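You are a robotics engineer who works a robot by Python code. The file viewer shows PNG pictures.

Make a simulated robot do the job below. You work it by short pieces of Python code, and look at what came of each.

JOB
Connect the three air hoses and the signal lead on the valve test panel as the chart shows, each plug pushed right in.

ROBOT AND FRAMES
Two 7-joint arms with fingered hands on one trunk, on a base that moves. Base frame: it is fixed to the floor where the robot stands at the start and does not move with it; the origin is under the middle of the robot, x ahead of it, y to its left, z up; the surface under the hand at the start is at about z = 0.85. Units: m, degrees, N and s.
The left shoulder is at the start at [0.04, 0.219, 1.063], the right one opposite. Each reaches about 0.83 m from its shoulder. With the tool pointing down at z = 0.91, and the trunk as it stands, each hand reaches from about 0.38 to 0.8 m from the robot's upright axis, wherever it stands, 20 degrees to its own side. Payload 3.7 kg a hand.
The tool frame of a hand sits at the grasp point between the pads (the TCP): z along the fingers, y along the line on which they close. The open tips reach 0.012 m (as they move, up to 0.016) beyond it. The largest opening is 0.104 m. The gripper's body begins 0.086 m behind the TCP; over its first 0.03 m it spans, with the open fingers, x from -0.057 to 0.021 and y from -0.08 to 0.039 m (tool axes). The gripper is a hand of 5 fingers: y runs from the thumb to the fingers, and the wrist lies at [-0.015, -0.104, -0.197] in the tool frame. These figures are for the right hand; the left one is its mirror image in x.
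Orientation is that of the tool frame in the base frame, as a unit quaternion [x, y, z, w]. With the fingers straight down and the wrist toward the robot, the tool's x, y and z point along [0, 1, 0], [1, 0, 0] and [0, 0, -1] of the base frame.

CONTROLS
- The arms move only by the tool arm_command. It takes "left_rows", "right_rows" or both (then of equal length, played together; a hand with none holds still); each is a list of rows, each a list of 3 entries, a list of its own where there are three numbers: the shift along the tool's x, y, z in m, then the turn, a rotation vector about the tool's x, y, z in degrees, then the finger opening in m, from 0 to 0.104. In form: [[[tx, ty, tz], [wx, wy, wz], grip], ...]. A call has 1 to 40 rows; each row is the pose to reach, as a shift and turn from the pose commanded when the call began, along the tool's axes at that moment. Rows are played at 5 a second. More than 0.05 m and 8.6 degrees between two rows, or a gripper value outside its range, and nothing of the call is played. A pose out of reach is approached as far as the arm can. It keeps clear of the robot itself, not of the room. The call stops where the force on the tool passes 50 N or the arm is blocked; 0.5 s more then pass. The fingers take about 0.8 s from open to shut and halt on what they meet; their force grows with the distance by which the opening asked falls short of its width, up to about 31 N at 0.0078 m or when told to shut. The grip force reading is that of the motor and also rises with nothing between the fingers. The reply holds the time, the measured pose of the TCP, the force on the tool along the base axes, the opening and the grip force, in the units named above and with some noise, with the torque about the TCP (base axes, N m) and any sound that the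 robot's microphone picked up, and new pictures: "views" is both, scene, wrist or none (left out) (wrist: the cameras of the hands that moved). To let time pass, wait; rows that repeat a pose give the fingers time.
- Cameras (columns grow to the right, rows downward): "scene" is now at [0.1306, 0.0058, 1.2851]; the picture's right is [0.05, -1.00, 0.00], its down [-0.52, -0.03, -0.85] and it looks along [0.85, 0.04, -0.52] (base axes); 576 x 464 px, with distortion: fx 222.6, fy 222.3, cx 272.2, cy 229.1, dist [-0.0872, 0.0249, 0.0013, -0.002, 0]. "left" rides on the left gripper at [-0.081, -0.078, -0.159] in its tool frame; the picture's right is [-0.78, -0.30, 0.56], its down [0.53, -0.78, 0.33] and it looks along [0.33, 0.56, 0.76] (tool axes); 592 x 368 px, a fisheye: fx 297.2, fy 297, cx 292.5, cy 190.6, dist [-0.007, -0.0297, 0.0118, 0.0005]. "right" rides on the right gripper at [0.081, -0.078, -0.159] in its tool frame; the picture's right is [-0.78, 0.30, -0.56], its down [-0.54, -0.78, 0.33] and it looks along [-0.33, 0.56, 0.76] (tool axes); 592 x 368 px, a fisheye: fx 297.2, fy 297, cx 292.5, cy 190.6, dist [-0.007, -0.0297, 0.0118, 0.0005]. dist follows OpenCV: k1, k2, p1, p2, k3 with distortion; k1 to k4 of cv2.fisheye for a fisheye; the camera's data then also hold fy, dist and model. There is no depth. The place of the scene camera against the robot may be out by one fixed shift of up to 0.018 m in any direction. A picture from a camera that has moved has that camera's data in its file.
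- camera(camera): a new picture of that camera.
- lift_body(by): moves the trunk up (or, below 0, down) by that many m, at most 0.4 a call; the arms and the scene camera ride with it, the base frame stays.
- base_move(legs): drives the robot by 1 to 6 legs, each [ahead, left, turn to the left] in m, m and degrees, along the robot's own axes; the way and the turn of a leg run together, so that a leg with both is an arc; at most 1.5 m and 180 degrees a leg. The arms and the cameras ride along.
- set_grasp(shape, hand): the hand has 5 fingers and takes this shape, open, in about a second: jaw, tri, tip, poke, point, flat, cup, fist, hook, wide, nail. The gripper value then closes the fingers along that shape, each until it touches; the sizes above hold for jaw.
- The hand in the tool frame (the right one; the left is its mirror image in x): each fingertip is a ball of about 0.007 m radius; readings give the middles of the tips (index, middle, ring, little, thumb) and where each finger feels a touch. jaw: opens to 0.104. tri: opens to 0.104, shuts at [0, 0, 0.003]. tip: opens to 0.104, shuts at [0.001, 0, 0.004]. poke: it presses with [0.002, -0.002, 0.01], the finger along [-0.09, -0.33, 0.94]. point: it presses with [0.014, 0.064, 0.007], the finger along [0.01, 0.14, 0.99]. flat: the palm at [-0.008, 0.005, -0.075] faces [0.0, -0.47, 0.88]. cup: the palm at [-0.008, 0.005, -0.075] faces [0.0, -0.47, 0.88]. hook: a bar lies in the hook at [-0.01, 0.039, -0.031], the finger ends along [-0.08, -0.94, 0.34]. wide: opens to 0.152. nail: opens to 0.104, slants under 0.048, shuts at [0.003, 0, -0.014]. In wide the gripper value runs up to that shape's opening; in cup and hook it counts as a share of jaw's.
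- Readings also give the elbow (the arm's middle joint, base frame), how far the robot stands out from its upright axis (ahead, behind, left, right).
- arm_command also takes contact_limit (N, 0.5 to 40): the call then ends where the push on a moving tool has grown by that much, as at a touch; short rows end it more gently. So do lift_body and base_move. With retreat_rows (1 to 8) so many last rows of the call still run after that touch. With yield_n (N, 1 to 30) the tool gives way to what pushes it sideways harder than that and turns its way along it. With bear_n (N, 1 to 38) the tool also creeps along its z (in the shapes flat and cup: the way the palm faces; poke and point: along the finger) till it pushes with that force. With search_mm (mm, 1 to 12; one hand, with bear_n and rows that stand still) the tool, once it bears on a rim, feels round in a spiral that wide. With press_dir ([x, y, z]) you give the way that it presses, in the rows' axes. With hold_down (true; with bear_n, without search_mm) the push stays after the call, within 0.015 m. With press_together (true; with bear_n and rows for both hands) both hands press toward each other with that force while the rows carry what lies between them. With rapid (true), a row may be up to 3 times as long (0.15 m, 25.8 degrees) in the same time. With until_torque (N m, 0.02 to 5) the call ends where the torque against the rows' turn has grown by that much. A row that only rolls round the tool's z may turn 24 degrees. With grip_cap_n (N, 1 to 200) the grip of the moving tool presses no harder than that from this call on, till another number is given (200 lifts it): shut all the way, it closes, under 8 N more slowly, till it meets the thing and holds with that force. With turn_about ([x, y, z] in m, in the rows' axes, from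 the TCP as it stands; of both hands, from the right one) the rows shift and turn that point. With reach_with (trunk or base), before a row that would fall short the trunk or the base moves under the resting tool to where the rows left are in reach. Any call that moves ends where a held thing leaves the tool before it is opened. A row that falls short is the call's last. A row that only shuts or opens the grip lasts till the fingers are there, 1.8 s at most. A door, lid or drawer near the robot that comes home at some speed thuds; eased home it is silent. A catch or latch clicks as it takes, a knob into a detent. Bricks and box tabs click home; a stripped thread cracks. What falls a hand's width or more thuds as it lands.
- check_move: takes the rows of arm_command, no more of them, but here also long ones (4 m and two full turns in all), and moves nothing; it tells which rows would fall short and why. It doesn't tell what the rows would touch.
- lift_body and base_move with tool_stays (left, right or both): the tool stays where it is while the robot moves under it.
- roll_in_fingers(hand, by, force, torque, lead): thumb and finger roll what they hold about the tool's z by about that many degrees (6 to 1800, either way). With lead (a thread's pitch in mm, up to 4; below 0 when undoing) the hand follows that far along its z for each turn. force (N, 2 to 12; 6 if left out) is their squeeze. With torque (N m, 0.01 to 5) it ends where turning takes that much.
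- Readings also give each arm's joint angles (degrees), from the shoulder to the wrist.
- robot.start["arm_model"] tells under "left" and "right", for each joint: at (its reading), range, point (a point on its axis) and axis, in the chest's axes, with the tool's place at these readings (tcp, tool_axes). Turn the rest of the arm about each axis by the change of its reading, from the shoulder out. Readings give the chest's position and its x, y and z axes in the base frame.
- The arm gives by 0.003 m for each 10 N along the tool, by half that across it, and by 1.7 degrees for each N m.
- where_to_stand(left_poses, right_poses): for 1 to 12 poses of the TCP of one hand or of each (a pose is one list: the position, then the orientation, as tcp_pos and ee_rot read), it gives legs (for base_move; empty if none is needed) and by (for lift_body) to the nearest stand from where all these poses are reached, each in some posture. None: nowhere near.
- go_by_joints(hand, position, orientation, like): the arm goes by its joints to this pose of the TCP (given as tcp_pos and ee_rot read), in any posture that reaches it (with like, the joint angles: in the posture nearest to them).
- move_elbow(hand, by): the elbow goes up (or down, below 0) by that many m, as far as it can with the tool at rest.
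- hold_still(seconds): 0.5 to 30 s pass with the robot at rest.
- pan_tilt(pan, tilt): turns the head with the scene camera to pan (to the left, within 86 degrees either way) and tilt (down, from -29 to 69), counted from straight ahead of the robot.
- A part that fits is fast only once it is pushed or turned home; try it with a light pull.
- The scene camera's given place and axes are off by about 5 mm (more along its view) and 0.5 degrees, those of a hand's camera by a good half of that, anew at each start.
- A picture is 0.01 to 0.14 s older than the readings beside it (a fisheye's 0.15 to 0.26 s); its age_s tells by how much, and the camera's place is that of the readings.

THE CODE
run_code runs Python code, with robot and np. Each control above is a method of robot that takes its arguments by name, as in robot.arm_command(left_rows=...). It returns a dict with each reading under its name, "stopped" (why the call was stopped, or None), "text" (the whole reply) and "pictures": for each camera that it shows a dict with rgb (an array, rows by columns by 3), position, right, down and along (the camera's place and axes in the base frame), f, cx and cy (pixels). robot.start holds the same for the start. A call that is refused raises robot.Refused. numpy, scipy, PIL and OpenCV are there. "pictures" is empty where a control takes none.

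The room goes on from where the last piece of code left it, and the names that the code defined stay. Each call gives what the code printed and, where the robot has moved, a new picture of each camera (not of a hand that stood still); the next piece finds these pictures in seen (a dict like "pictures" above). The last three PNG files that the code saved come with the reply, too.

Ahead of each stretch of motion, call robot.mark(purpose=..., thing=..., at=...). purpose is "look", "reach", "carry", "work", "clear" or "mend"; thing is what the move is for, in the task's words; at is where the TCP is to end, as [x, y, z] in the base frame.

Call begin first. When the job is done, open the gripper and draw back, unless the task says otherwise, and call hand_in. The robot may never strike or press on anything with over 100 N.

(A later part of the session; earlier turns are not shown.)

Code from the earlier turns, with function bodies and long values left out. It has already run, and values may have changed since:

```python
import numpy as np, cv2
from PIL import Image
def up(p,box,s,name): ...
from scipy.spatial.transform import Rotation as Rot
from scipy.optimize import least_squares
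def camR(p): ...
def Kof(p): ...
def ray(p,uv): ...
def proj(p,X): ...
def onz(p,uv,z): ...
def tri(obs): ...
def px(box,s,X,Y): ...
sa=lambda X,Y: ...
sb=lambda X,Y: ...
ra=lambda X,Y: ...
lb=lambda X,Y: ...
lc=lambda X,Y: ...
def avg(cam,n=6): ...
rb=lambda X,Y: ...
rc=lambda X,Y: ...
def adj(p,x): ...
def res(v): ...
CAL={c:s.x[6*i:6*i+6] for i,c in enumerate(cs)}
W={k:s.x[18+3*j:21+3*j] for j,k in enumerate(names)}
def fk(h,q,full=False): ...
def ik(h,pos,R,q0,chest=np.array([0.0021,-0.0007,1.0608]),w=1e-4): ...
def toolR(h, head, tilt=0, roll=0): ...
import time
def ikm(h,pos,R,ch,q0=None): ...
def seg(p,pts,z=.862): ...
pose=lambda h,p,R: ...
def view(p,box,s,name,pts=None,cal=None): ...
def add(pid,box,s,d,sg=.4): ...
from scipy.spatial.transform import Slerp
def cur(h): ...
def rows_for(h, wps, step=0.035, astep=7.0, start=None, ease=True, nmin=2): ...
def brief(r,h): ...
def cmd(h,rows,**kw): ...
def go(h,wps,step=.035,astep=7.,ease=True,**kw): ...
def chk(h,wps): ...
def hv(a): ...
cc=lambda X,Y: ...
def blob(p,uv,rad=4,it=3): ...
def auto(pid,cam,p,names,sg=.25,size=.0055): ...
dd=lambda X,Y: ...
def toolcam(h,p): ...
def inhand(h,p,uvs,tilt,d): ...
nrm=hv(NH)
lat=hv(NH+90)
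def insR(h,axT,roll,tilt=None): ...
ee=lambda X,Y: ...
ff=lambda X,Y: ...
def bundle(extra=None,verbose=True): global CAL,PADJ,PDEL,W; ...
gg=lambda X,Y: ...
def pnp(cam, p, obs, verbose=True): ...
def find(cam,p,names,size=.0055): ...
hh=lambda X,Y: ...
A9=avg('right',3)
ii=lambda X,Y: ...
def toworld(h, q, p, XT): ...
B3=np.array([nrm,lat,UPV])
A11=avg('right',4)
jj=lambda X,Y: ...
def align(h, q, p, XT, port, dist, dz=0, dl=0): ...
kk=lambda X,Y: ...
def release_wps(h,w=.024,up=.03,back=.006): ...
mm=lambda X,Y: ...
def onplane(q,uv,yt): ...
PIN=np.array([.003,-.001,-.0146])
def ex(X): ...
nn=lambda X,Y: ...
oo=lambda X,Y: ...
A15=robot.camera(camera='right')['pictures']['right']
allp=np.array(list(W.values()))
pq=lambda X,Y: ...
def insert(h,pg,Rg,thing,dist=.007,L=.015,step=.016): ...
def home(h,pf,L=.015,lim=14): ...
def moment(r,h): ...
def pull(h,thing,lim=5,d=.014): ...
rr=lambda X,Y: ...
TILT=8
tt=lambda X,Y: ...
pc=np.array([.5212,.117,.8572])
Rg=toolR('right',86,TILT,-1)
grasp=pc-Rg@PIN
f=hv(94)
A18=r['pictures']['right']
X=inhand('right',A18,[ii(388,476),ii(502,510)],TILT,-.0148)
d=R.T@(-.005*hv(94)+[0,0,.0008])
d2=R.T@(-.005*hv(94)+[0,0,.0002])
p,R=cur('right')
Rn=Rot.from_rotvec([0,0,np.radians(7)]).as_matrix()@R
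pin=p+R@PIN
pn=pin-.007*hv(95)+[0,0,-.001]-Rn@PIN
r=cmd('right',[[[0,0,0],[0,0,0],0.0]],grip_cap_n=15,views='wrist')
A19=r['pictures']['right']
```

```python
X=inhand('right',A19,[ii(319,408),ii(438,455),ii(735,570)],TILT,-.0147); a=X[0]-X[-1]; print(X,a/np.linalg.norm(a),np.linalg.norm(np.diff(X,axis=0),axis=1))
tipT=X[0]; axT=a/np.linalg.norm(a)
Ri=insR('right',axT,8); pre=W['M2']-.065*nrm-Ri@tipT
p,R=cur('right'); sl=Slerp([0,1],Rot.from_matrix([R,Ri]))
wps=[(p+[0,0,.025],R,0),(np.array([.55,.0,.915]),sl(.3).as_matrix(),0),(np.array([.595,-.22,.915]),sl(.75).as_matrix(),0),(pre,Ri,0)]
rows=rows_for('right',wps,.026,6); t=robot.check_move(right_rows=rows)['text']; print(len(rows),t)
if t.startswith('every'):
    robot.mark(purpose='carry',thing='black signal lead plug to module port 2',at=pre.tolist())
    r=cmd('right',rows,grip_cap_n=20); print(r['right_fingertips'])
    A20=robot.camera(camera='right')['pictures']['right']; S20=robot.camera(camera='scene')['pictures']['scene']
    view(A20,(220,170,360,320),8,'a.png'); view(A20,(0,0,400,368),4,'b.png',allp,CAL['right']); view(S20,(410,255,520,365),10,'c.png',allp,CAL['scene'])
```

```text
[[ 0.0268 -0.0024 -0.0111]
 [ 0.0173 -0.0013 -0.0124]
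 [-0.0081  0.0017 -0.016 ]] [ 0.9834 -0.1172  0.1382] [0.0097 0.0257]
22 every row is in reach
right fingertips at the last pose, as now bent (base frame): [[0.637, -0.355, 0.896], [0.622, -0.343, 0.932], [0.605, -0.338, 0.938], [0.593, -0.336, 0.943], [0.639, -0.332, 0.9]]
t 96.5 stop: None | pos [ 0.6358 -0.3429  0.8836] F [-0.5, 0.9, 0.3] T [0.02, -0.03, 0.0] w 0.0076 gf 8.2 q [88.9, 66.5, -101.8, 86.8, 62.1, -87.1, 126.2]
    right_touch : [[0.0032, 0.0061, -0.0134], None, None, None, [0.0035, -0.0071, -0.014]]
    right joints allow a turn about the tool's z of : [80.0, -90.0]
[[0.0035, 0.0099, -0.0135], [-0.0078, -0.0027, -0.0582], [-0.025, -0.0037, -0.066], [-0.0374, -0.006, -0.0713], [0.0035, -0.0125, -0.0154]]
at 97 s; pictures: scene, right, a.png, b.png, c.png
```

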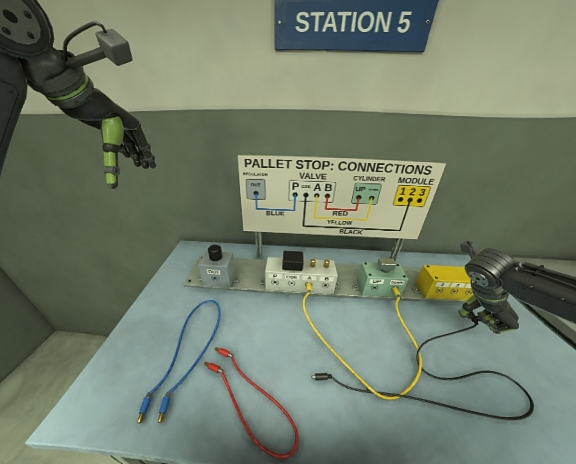

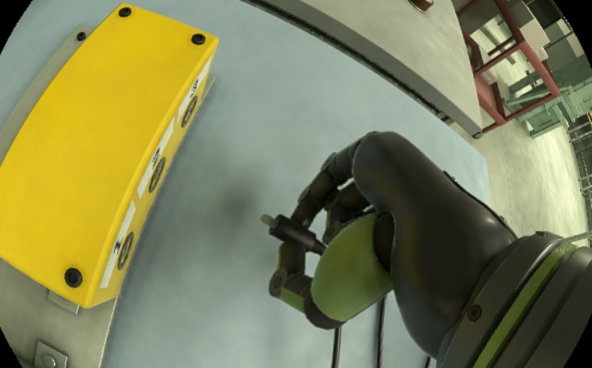

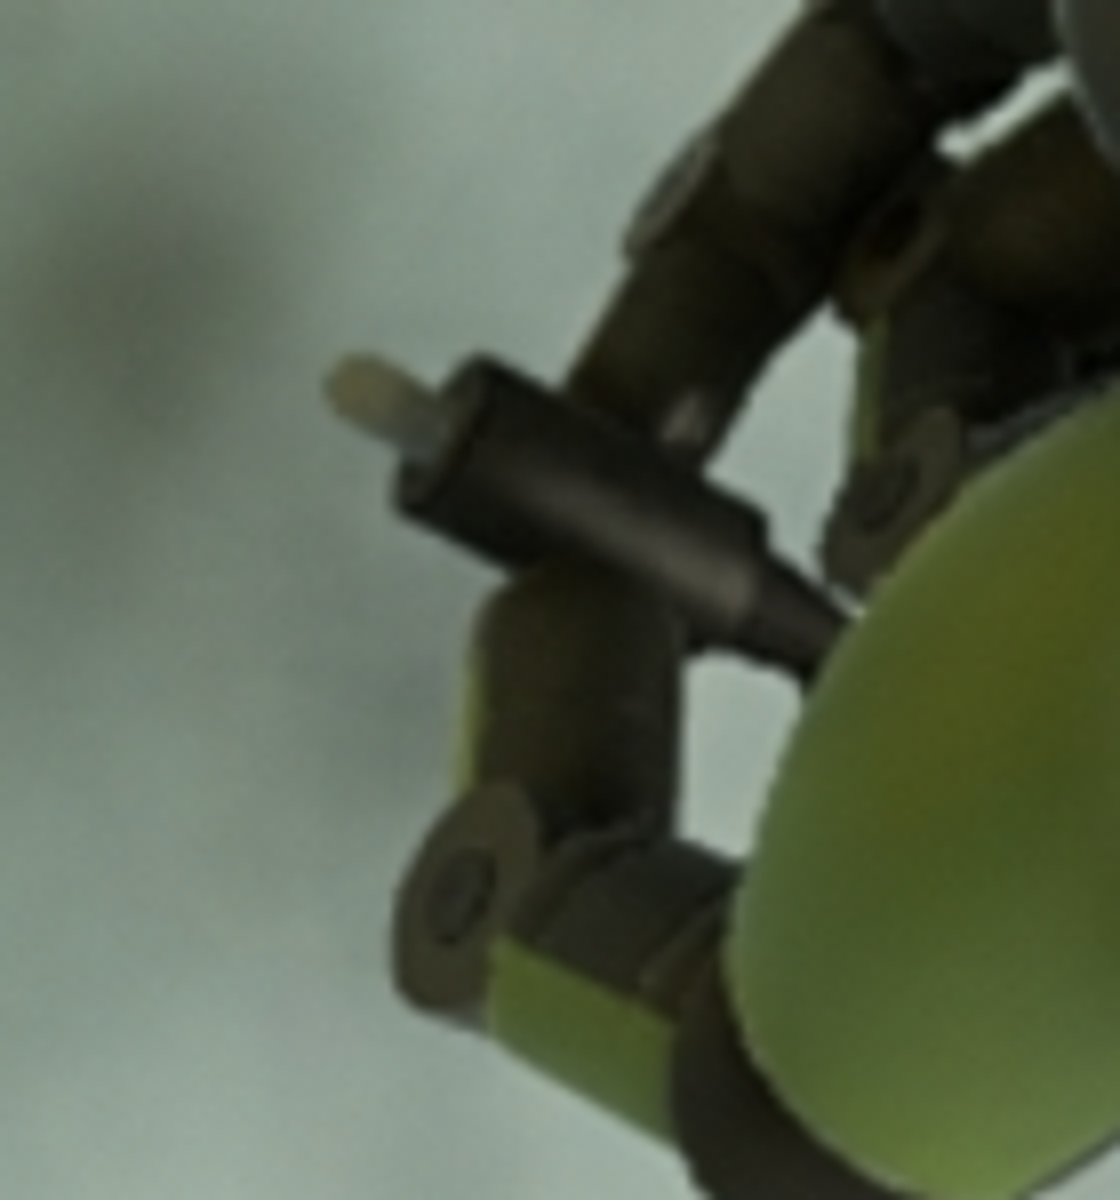

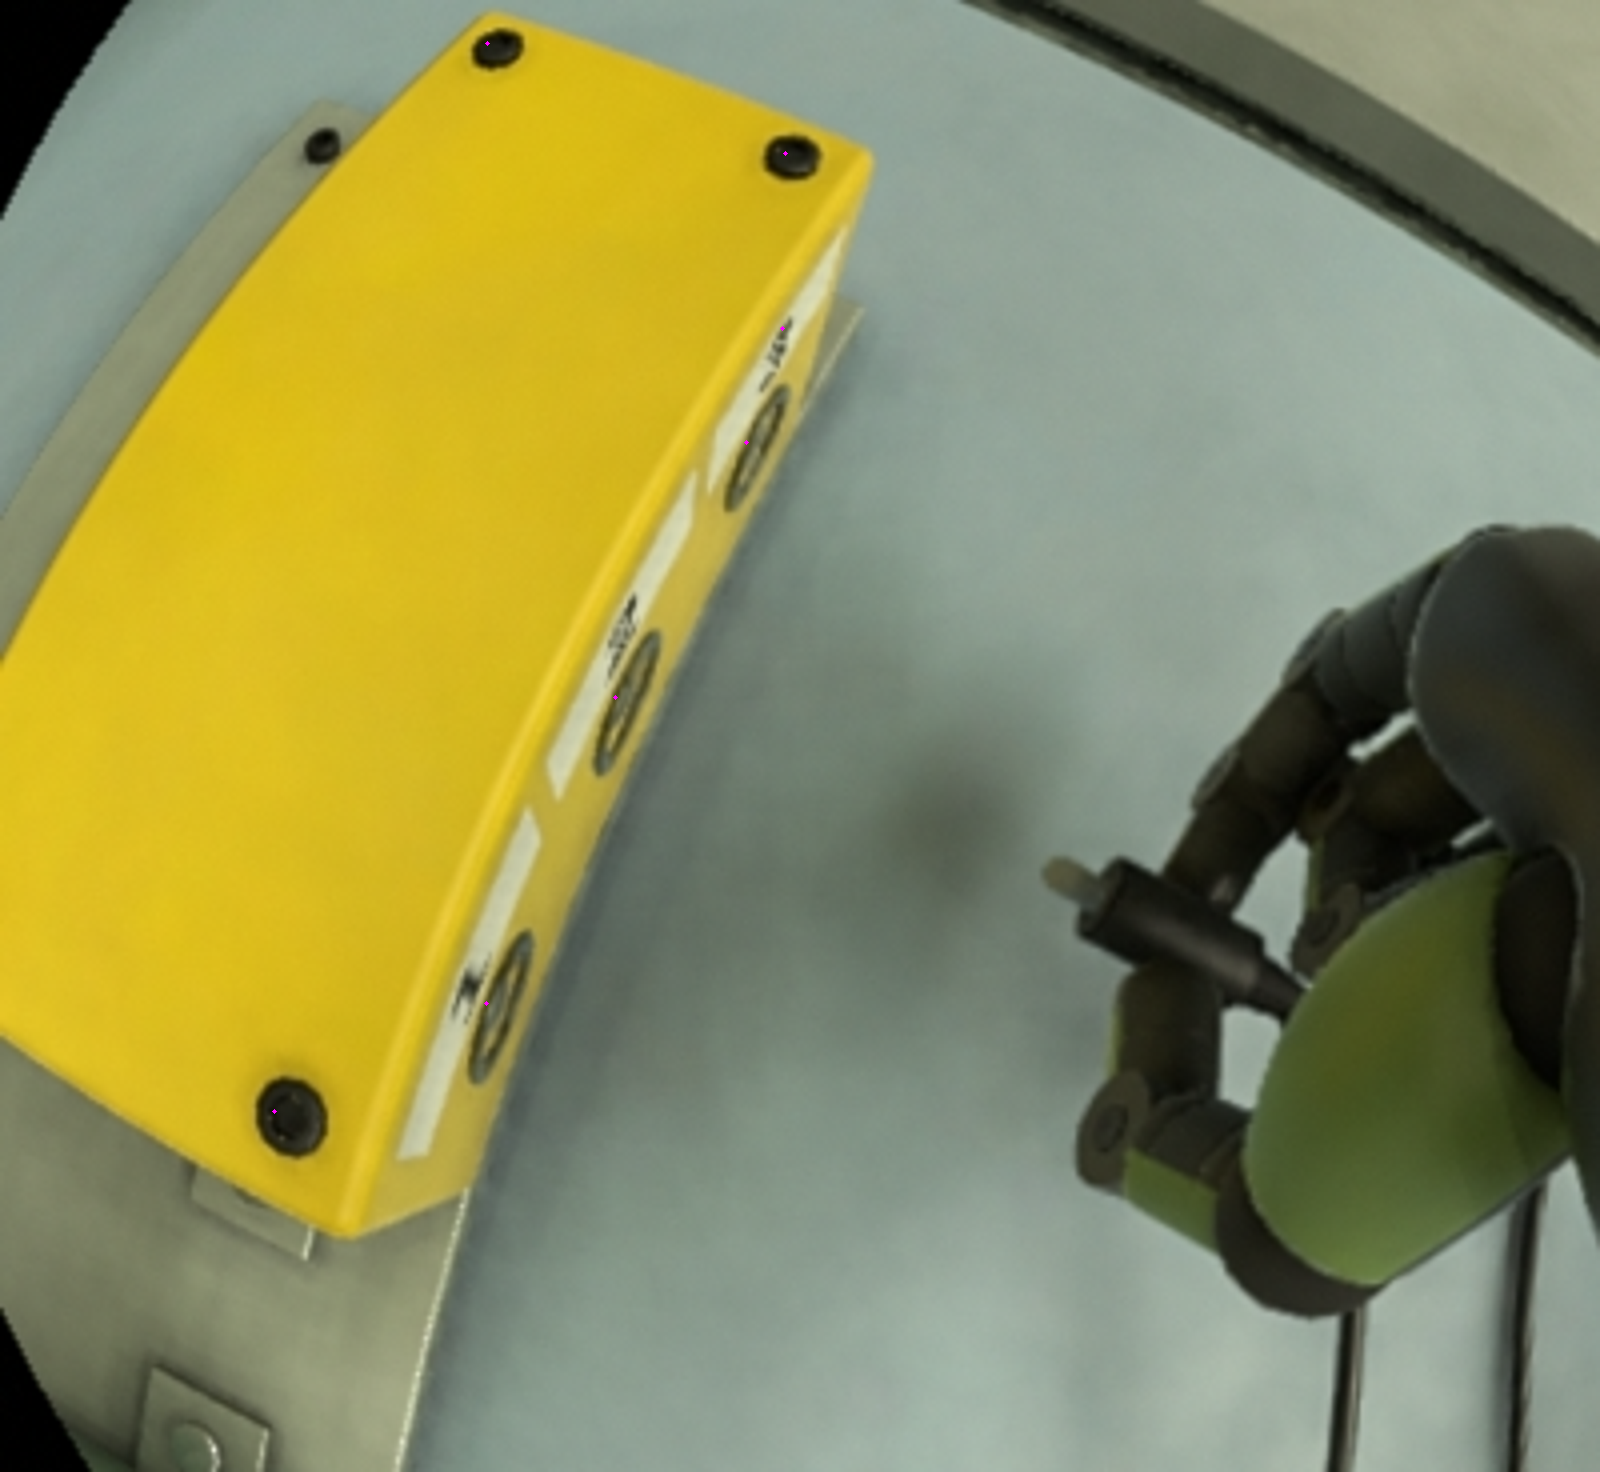

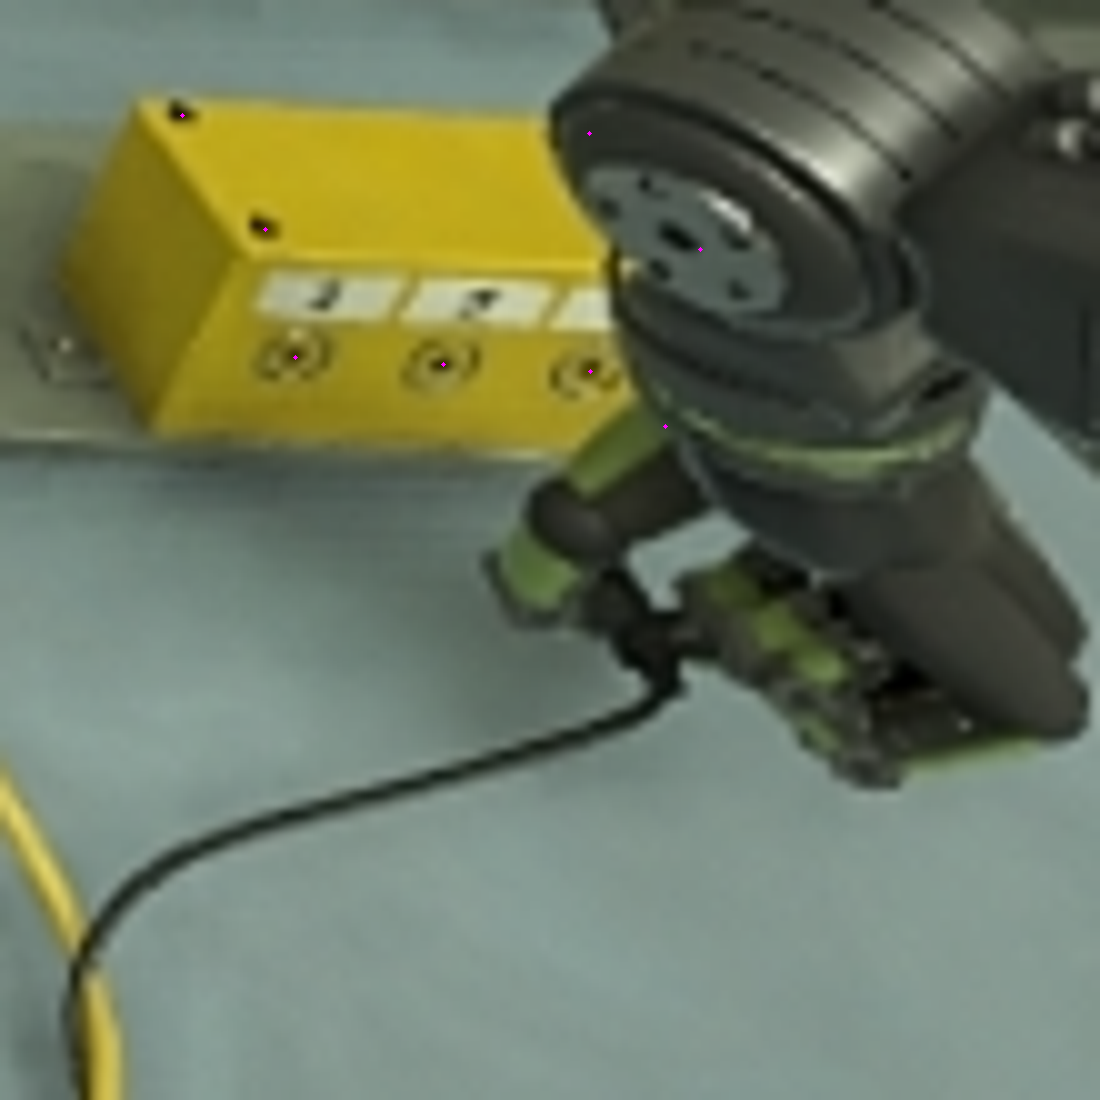

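```python
from scipy.ndimage import map_coordinates, gaussian_filter
from scipy.spatial import ConvexHull
from matplotlib.path import Path as MPath
```

```text
Traceback (most recent call last):
  File "code60", line 4, in <module>
    from matplotlib.path import Path as MPath
ModuleNotFoundError: No module named 'matplotlib'
at 97 s; pictures: none, as the robot has not moved
```

```python
from scipy.ndimage import map_coordinates, gaussian_filter
from scipy.spatial import ConvexHull
DIM={'black':dict(rb=.0072,Lb=.026,rp=.0026,Lp=.0097,ch=.002),'air':dict(rb=.0075,Lb=.026,rp=.0044,Lp=.015,ch=.001)}
def frame(a):
    a=a/np.linalg.norm(a); u=np.cross([0,0,1.],a); u/=np.linalg.norm(u); return a,u,np.cross(a,u)
TH=np.linspace(0,2*np.pi,48,endpoint=False)
def ring(c,u,v,r): return c+r*(np.outer(np.cos(TH),u)+np.outer(np.sin(TH),v))
def axis_of(h,yaw,pit):
    s=1 if h=='right' else -1
    return np.array([s*np.cos(yaw)*np.cos(pit),np.sin(yaw)*np.cos(pit),np.sin(pit)])
def hulls(h,q,v,D):
    F=v[:3]; a,u,w=frame(axis_of(h,v[3],v[4]))
    body=np.vstack([ring(F,u,w,D['rb']),ring(F-a*D['Lb'],u,w,D['rb'])])
    pin=np.vstack([ring(F,u,w,D['rp']),ring(F+a*(D['Lp']-D['ch']),u,w,D['rp']),ring(F+a*(D['Lp']-.3*D['ch']),u,w,D['rp']-.3*D['ch']),ring(F+a*D['Lp'],u,w,D['rp']-D['ch'])])
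    rel=np.vstack([ring(F-a*D['Lb'],u,w,.0052),ring(F-a*(D['Lb']+.01),u,w,.0042)])
    out=[]
    for X in (body,pin,rel):
        U=proj(q,X); out.append(U[ConvexHull(U).vertices])
    return out
def sd(H,P):
    e=np.roll(H,-1,0)-H; n=np.c_[e[:,1],-e[:,0]]; n/=np.linalg.norm(n,axis=1)[:,None]
    d=((P[:,None,:]-H[None])*n[None]).sum(2); i=d.argmax(1); return d.max(1),n[i]
def samples(H,ds=1.):
    C=np.vstack([H,H[:1]]); s=np.r_[0,np.cumsum(np.linalg.norm(np.diff(C,axis=0),axis=1))]; t=np.arange(0,s[-1],ds)
    return np.c_[np.interp(t,s,C[:,0]),np.interp(t,s,C[:,1])]
FING=[np.array([ii(*p) for p in P_],np.float32) for P_ in ([(545,400),(560,330),(700,100),(900,150),(860,330),(735,480),(690,520)],[(440,640),(500,545),(600,520),(700,590),(705,900),(440,900)],[(800,540),(800,380),(1100,300),(1100,1000),(740,900),(790,690),(840,610)])]
def fitplug(h,p,kind,v0,zprior,name=None,free=False,pitprior=None,sz=.0007):
    q=toolcam(h,p); D=dict(DIM[kind]); img=np.stack([gaussian_filter(np.sqrt(p['rgb'][...,c].astype(float)),.4) for c in range(3)]); v=np.array(v0,float)
    ks=['rb','Lb','rp','Lp']; 
    if free: v=np.r_[v,[D[k] for k in ks]]
    dims=lambda v:({**D,**dict(zip(ks,v[5:]))} if free else D)
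    for rng in (3.5,2.5,1.5,1.5):
        Hs=hulls(h,q,v,dims(v)); E=[]
        for j in (0,1):
            Pp=samples(Hs[j]); _,n=sd(Hs[j],Pp); keep=np.ones(len(Pp),bool)
            for k in range(3):
                if k!=j: keep&=sd(Hs[k],Pp)[0]>1.3
            for i,pt in enumerate(Pp):
                pm=pt if h=='right' else np.array([585-pt[0],pt[1]])
                if any(cv2.pointPolygonTest(Fp,(float(pm[0]),float(pm[1])),False)>=0 for Fp in FING): keep[i]=False
            Pp,n=Pp[keep],n[keep]; t=np.arange(-rng-.5,rng+.51,.125)
            G=Pp[:,None,:]+t[None,:,None]*n[:,None,:]
            I=np.stack([map_coordinates(img[c],[G[...,1],G[...,0]],order=3) for c in range(3)],-1)
            g=np.linalg.norm(I[:,8:]-I[:,:-8],axis=2); i=g.argmax(1); ok=(g.max(1)>.5)&(i>0)&(i<g.shape[1]-1)
            E.append((Pp+t[4:-4][i][:,None]*n)[ok])
        def res(v):
            Hs=hulls(h,q,v,dims(v)); a=axis_of(h,v[3],v[4]); s=1 if h=='right' else -1
            zp=v[2]+a[2]*(s*.003-v[0])/a[0]
            pr=[(zp-zprior)/sz]+([(v[4]-np.radians(pitprior[0]))/np.radians(pitprior[1])] if pitprior else [])
            return np.r_[sd(Hs[0],E[0])[0]/.4,sd(Hs[1],E[1])[0]/.4,pr]
        s=least_squares(res,v,x_scale=np.r_[[.001]*3,.03,.03,[.001]*(len(v)-5)],loss='cauchy',f_scale=1.5,diff_step=None,max_nfev=15); v=s.x
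    sdv=np.sqrt(np.diag(np.linalg.inv(s.jac.T@s.jac)))
    a=axis_of(h,v[3],v[4]); D=dims(v); X=np.array([v[:3]+a*D['Lp'],v[:3],v[:3]-a*D['Lb']])
    print('front',v[:3],'yaw %.1f pitch %.1f'%tuple(np.degrees(v[3:5])),'+-%.1f %.1f'%tuple(np.degrees(sdv[3:5])),'tip',X[0],'dims',v[5:],'n',len(E[0]),len(E[1]),'med',round(float(np.median(np.abs(s.fun))*.4),2))
    if name:
        b=(220,170) if h=='right' else (225,170); im=np.array(Image.fromarray(p['rgb']).crop((b[0],b[1],b[0]+140,b[1]+120)).resize((1400,1200),Image.BICUBIC))
        for H in hulls(h,q,v,D)[:2]: cv2.polylines(im,[np.round((H-b+.5)*10-.5).astype(np.int32)],True,(255,0,255),1)
        for e in np.vstack(E): cv2.circle(im,tuple(np.round((e-b+.5)*10-.5).astype(int).tolist()),2,(0,255,255),-1)
        Image.fromarray(im).save(name)
    return v,X
t0=time.time()
v19,_=fitplug('right',A19,'black',[.0173,-.0013,-.0124,np.radians(-6.7),np.radians(8)],-.0144,'a.png',free=True,pitprior=(8,.3),sz=.0002)
v9,_=fitplug('right',A9,'air',[.0205,-.0011,-.0146,np.radians(-4),0],-.0143,'c.png',free=True,pitprior=(0,.3),sz=.0002)
DIM['black'].update(zip(['rb','Lb','rp','Lp'],v19[5:])); DIM['air'].update(zip(['rb','Lb','rp','Lp'],v9[5:]))
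v20,X20=fitplug('right',A20,'black',[.0173,0,-.0124,0,np.radians(8)],-.014,'b.png')
fitplug('right',A11,'air',[.0207,-.003,-.0148,np.radians(-7),0],-.0146); fitplug('right',A15,'air',[.0137,.0008,-.0115,np.radians(5.7),np.radians(12)],-.014); print(time.time()-t0)
```

```text
front [ 0.0175 -0.0011 -0.0123] yaw -6.4 pitch 7.9 +-0.5 0.3 tip [ 0.0254 -0.002  -0.0112] dims [0.0066 0.0243 0.001  0.008 ] n 44 21 med 0.14
front [ 0.0205 -0.0004 -0.0143] yaw -3.8 pitch -0.0 +-0.3 0.3 tip [ 0.0368 -0.0015 -0.0143] dims [0.0072 0.0243 0.0038 0.0163] n 40 56 med 0.14
front [ 0.0177  0.0001 -0.0132] yaw -1.5 pitch 2.5 +-1.5 2.7 tip [ 0.0257 -0.0001 -0.0129] dims [] n 46 0 med 0.12
front [ 0.0182  0.0012 -0.0077] yaw -8.7 pitch -3.1 +-0.6 1.1 tip [ 0.0343 -0.0013 -0.0086] dims [] n 41 51 med 0.25
front [ 0.0111  0.0022 -0.0086] yaw 0.7 pitch 3.2 +-0.9 1.7 tip [ 0.0274  0.0024 -0.0077] dims [] n 35 55 med 0.17
12.907165765762329
at 97 s; pictures: a.png, c.png, b.png
```

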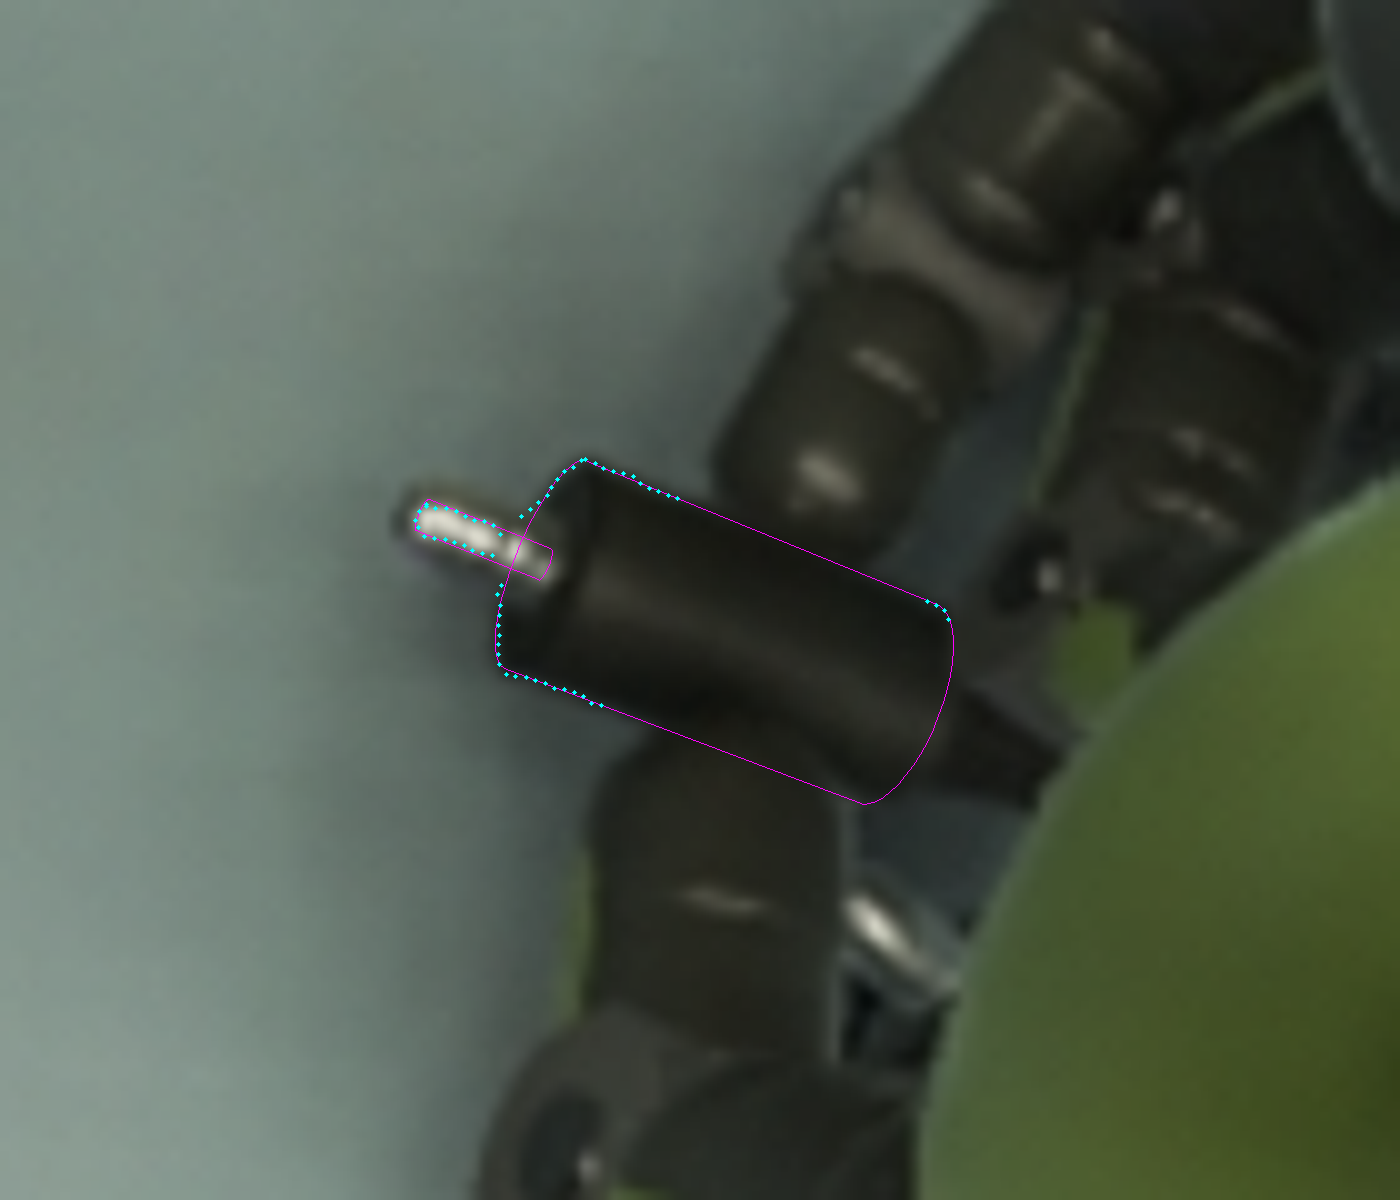

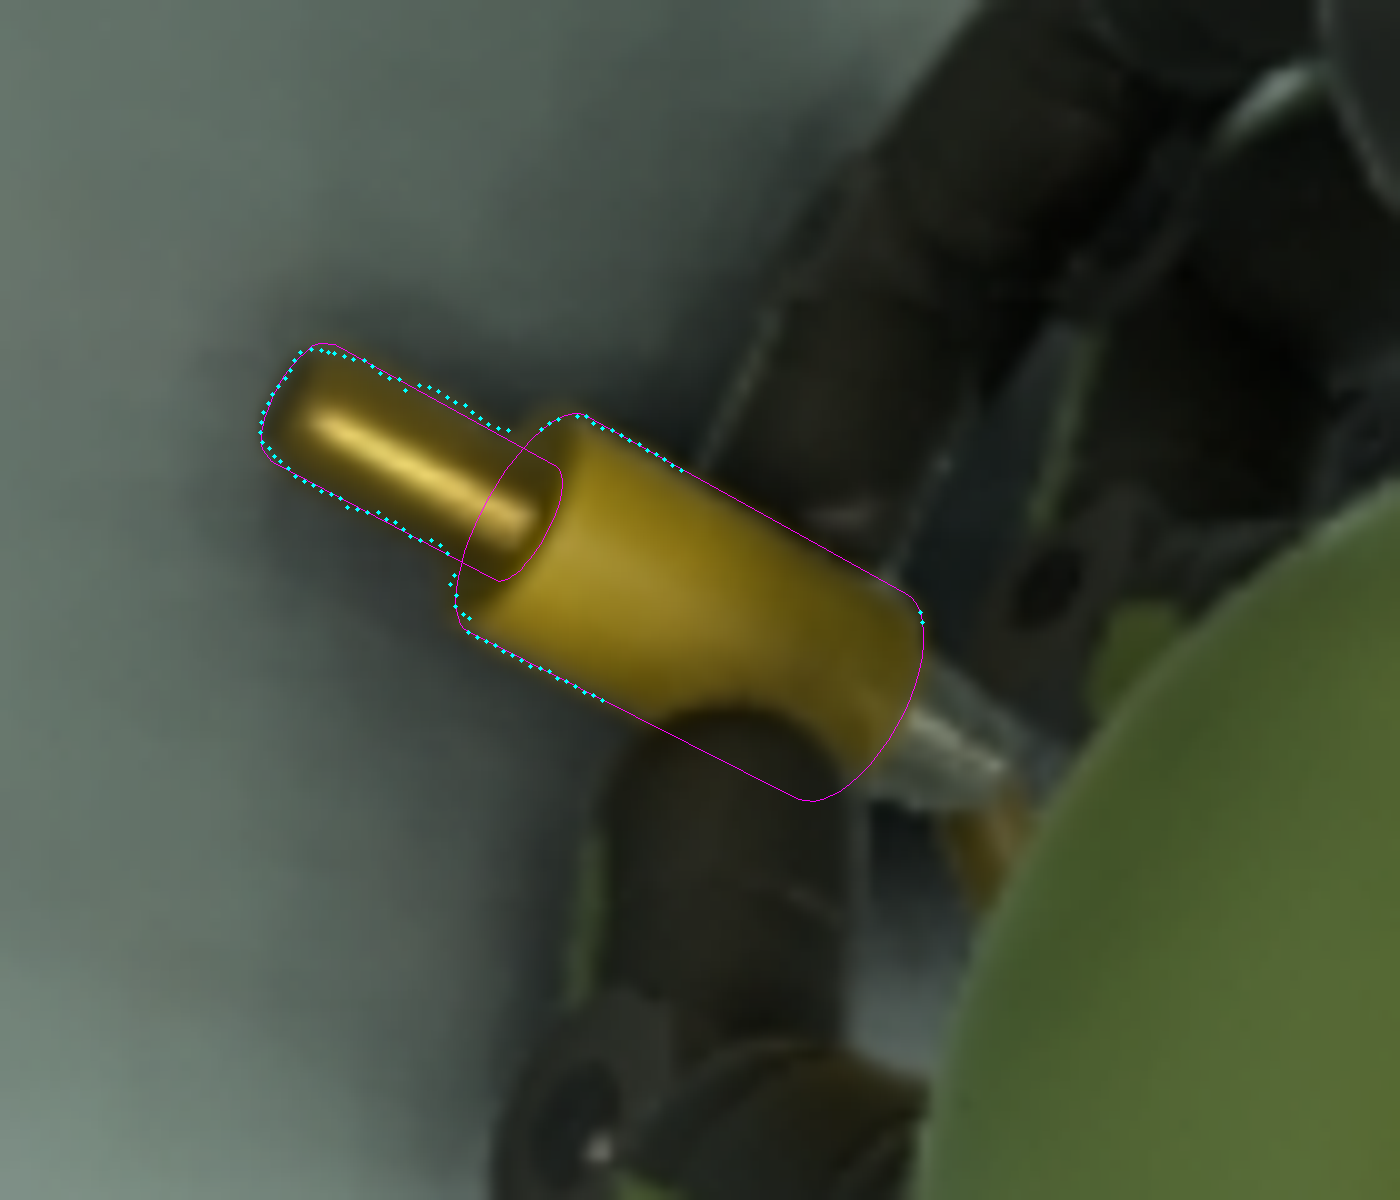

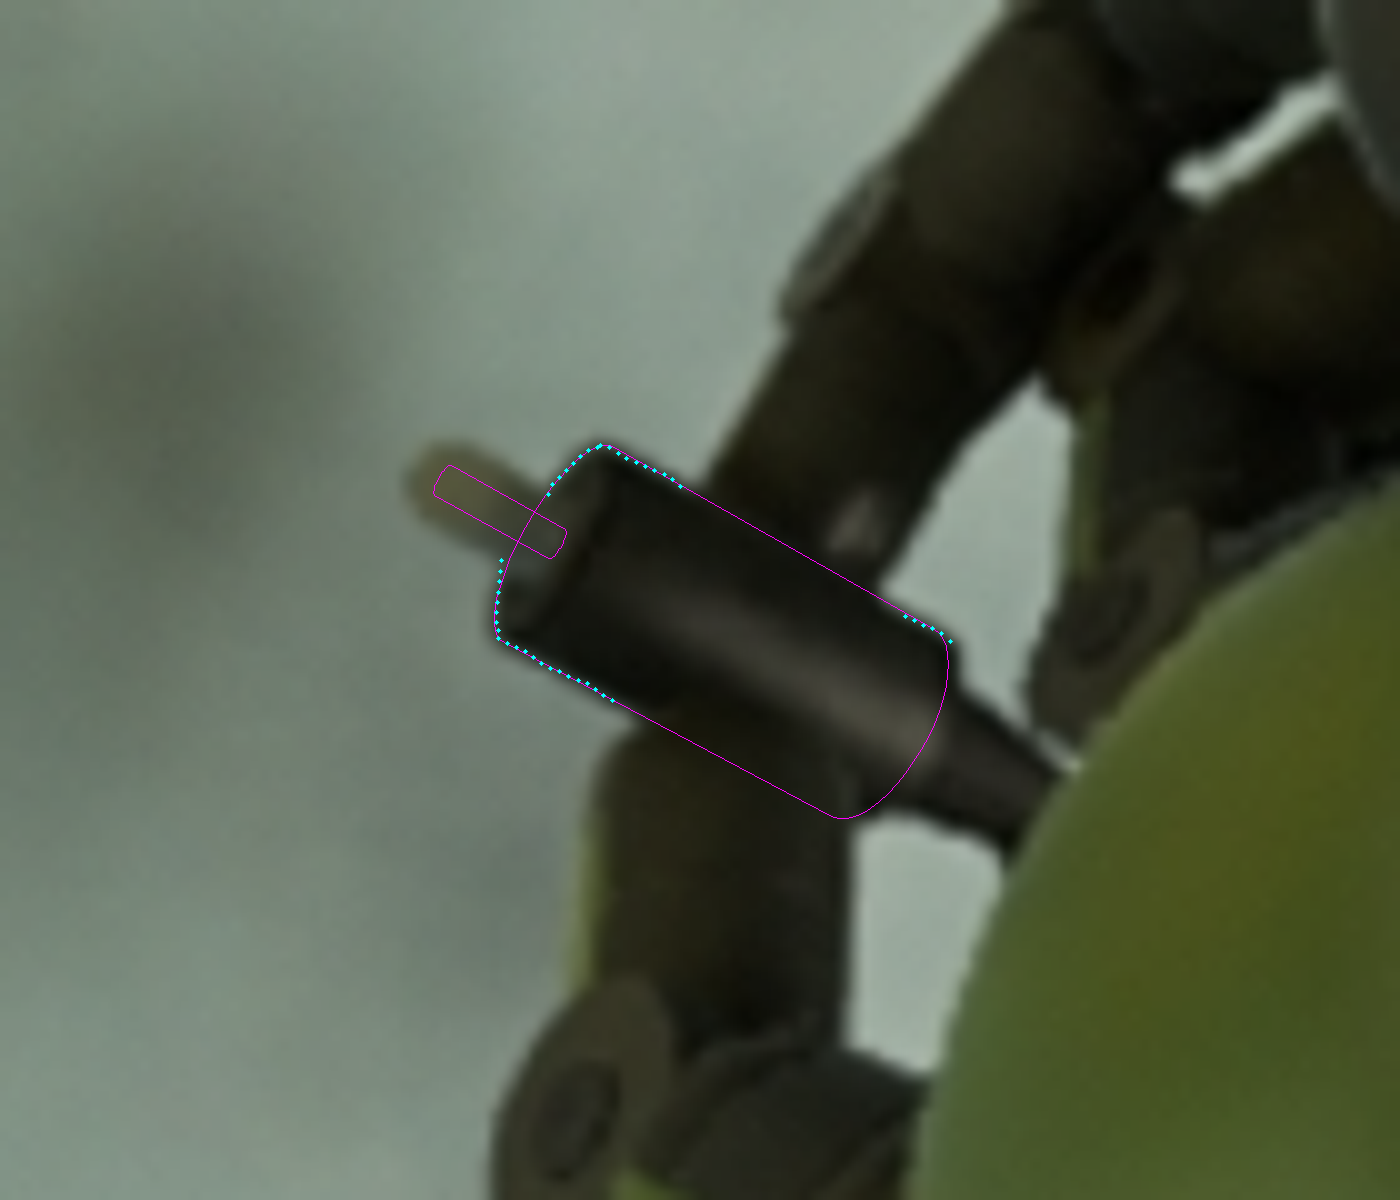

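```python
DIM['black'].update(rp=.0026,Lp=.0097)
o20={k:gg(*v) for k,v in dict(M1=(501,1007),M2=(627,703),M3=(757,448),mo1=(292,1117),mo2=(792,157),mo4=(497,48)).items()}
q20=pnp('right',A20,o20); print(proj(q20,W['M2'])-o20['M2'])
def inhand2(h,p,uvs,pitch,zpin):
    s=1 if h=='right' else -1; u=np.array([-s*np.sin(np.radians(pitch)),0,np.cos(np.radians(pitch))])
    X=inhand(h,p,uvs,pitch,u@np.array([s*.003,0,zpin])); a=X[0]-X[-1]; print(X,'yaw',round(np.degrees(np.arcsin(a[1]/np.linalg.norm(a))),1),np.linalg.norm(np.diff(X,axis=0),axis=1)); return X
X=inhand2('right',A20,[ii(327,372),ii(440,433),ii(726,587)],4,-.014)
pg,Rg=align('right',q20,A20,X,'M2',.006,dz=-.0003)
def insert(h,pg,Rg,thing,dist=.007,L=.015,step=.016):
    robot.mark(purpose='work',thing=thing,at=(pg+(dist+L)*nrm).tolist())
    r=go(h,[(pg,Rg,0)],step=step,astep=5,views='wrist',grip_cap_n=200); pic=r['pictures'][h]
    p,R=cur(h); print('off aim',np.round(1000*B3@(p-pg),1)); pf=pg+dist*nrm
    r=go(h,[(p+(dist+L+.002)*nrm,R,0)],step=.004,ease=False,contact_limit=4)
    d=B3@(np.array(r[h+'_tcp_pos'])-pf); print('depth',np.round(1000*d,1))
    return pic,pf,d
pic,pf,d=insert('right',pg,Rg,'black signal lead plug into module port 2',dist=.006,L=.0097)
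view(pic,(220,170,360,320),8,'a.png')
A21=robot.camera(camera='right')['pictures']['right']; view(A21,(220,170,360,320),8,'b.png')
```

```text
pnp [-1.  -0.4 -0.9] [-0.03 -0.17  0.19] rms px 0.34
[[ 0.1686 -0.3229]]
[[ 0.0278 -0.0002 -0.0123]
 [ 0.018   0.0001 -0.013 ]
 [-0.0084  0.0007 -0.0148]] yaw -1.3 [0.0098 0.0265]
tip now [-63.9  -2.6  -3.3] axis [-5.7  3.6]
t 98.1 stop: None | pos [ 0.6926 -0.3452  0.8864] F [0.9, 0.5, -0.7] T [-0.03, -0.01, -0.01] w 0.0074 gf 13.8 q [88.0, 55.4, -100.0, 68.0, 64.6, -85.1, 111.7]
    right_touch : [[0.003, 0.0056, -0.0146], None, None, None, [0.003, -0.0082, -0.0147]]
    right joints allow a turn about the tool's z of : [40.0, -150.0]
off aim [ 0.2  0.5 -1.9]
t 99.6 stop: stopped in row 5 (right hand): the force on the tool changed by as much as was asked; the commanded pose now lies on the row's line, as far along as the tool got | pos [ 0.7033 -0.3446  0.8869] F [0.6, -1.7, -0.1] T [0.02, -0.03, -0.06] w 0.0064 gf 22.2 q [87.4, 53.3, -99.3, 64.5, 64.7, -84.6, 110.6]
    right_touch : [[0.0048, 0.0062, -0.0136], None, None, None, [0.0021, -0.0069, -0.0156]]
    right joints allow a turn about the tool's z of : [40.0, -140.0]
    stopped in row 5 (right hand) : the force on the tool changed by as much as was asked; the commanded pose now lies on the row's line, as far along as the tool got
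depth [ 4.9  1.6 -1.4]
at 100 s; pictures: scene, right, a.png, b.png
```

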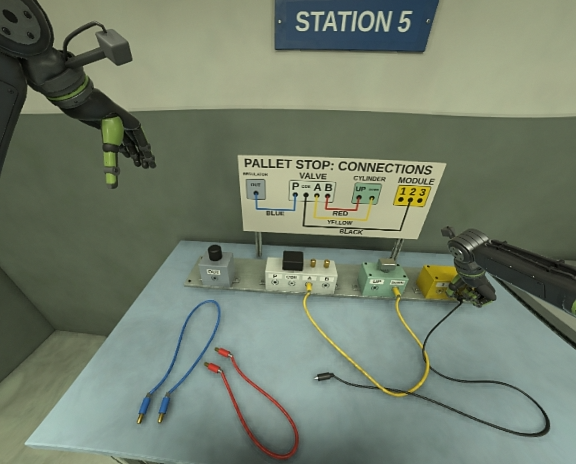

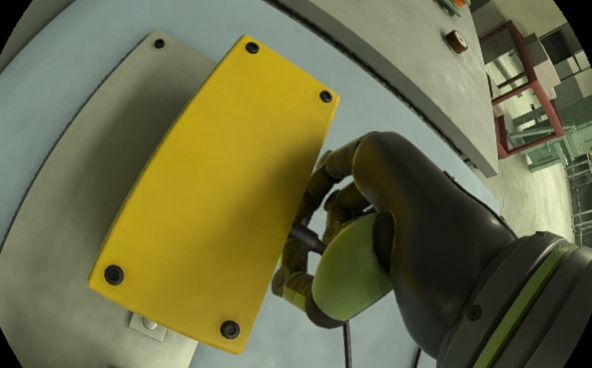

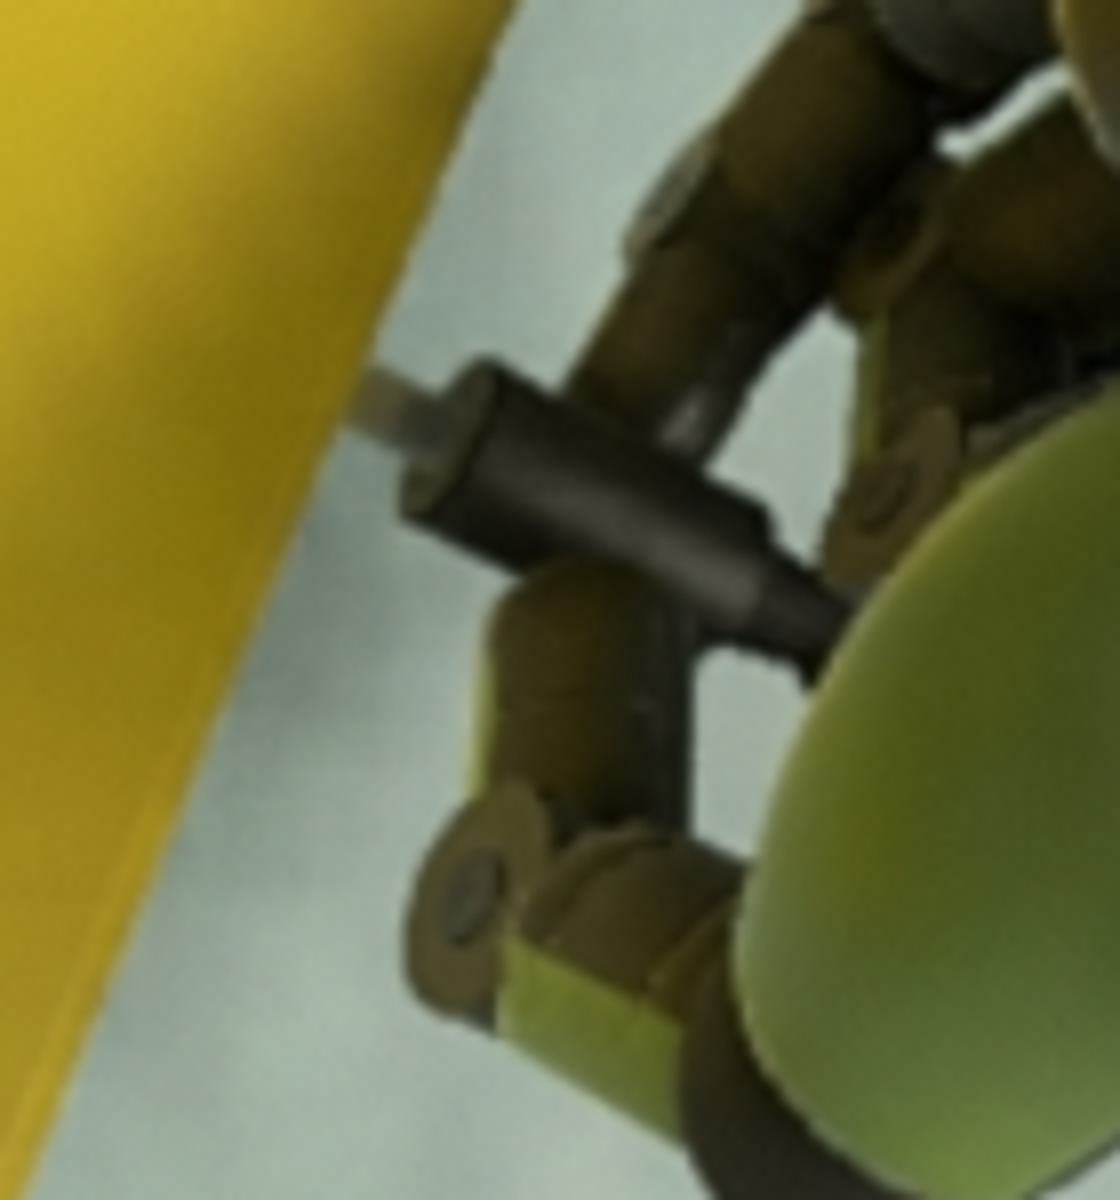

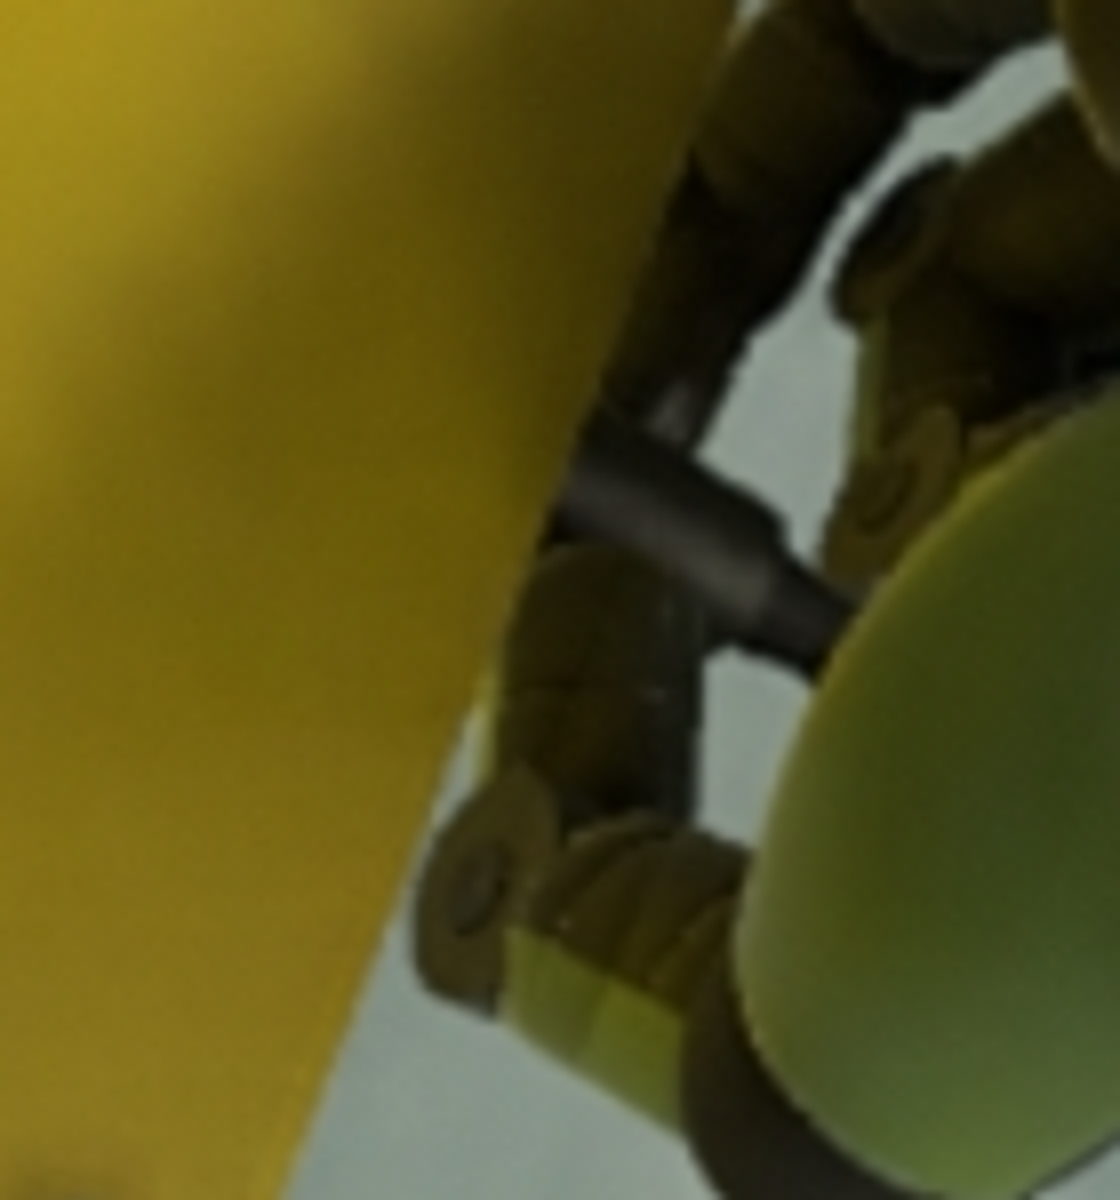

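```python
def home(h,pf,port,L=.015,lim=22,extra=.010,dl=0,dz=0,yaw=0):
    p,R=cur(h); rem=L-nrm@(p-pf); pin=PIN*([1,1,1] if h=='right' else [-1,1,1])
    Rn=Rot.from_rotvec([0,0,np.radians(yaw)]).as_matrix()@R
    r=go(h,[(p+(rem+extra)*nrm+dl*lat+[0,0,dz]+(R-Rn)@pin,Rn,0)],step=.004,ease=False,contact_limit=lim,grip_cap_n=200,views='wrist')
    p,R=cur(h); print('depth',np.round(1000*B3@(p-pf),1),'M',moment(r,h),'pinch',B3@(p+R@pin-W[port])); return r
r=home('right',pf,'M2',L=.0097,lim=18,extra=.008,dl=-.001)
view(r['pictures']['right'],(220,170,360,320),8,'a.png')
```

```text
t 100.9 stop: None | pos [ 0.7131 -0.3482  0.8858] F [-10.8, 0.3, 0.4] T [0.0, -0.15, -0.11] w 0.0063 gf 30.9 q [86.8, 50.8, -98.9, 59.6, 64.9, -83.8, 108.5]
    right_touch : [[0.0029, 0.0072, -0.0138], None, None, None, [0.0, -0.0074, -0.0163]]
    right joints allow a turn about the tool's z of : [30.0, -140.0]
    heard : snap
depth [14.8 -1.5 -2.5] M [ 0.0044  0.0104 -0.0975] pinch [-0.0107  0.0005 -0.0004]
at 101 s; pictures: scene, right, a.png
```

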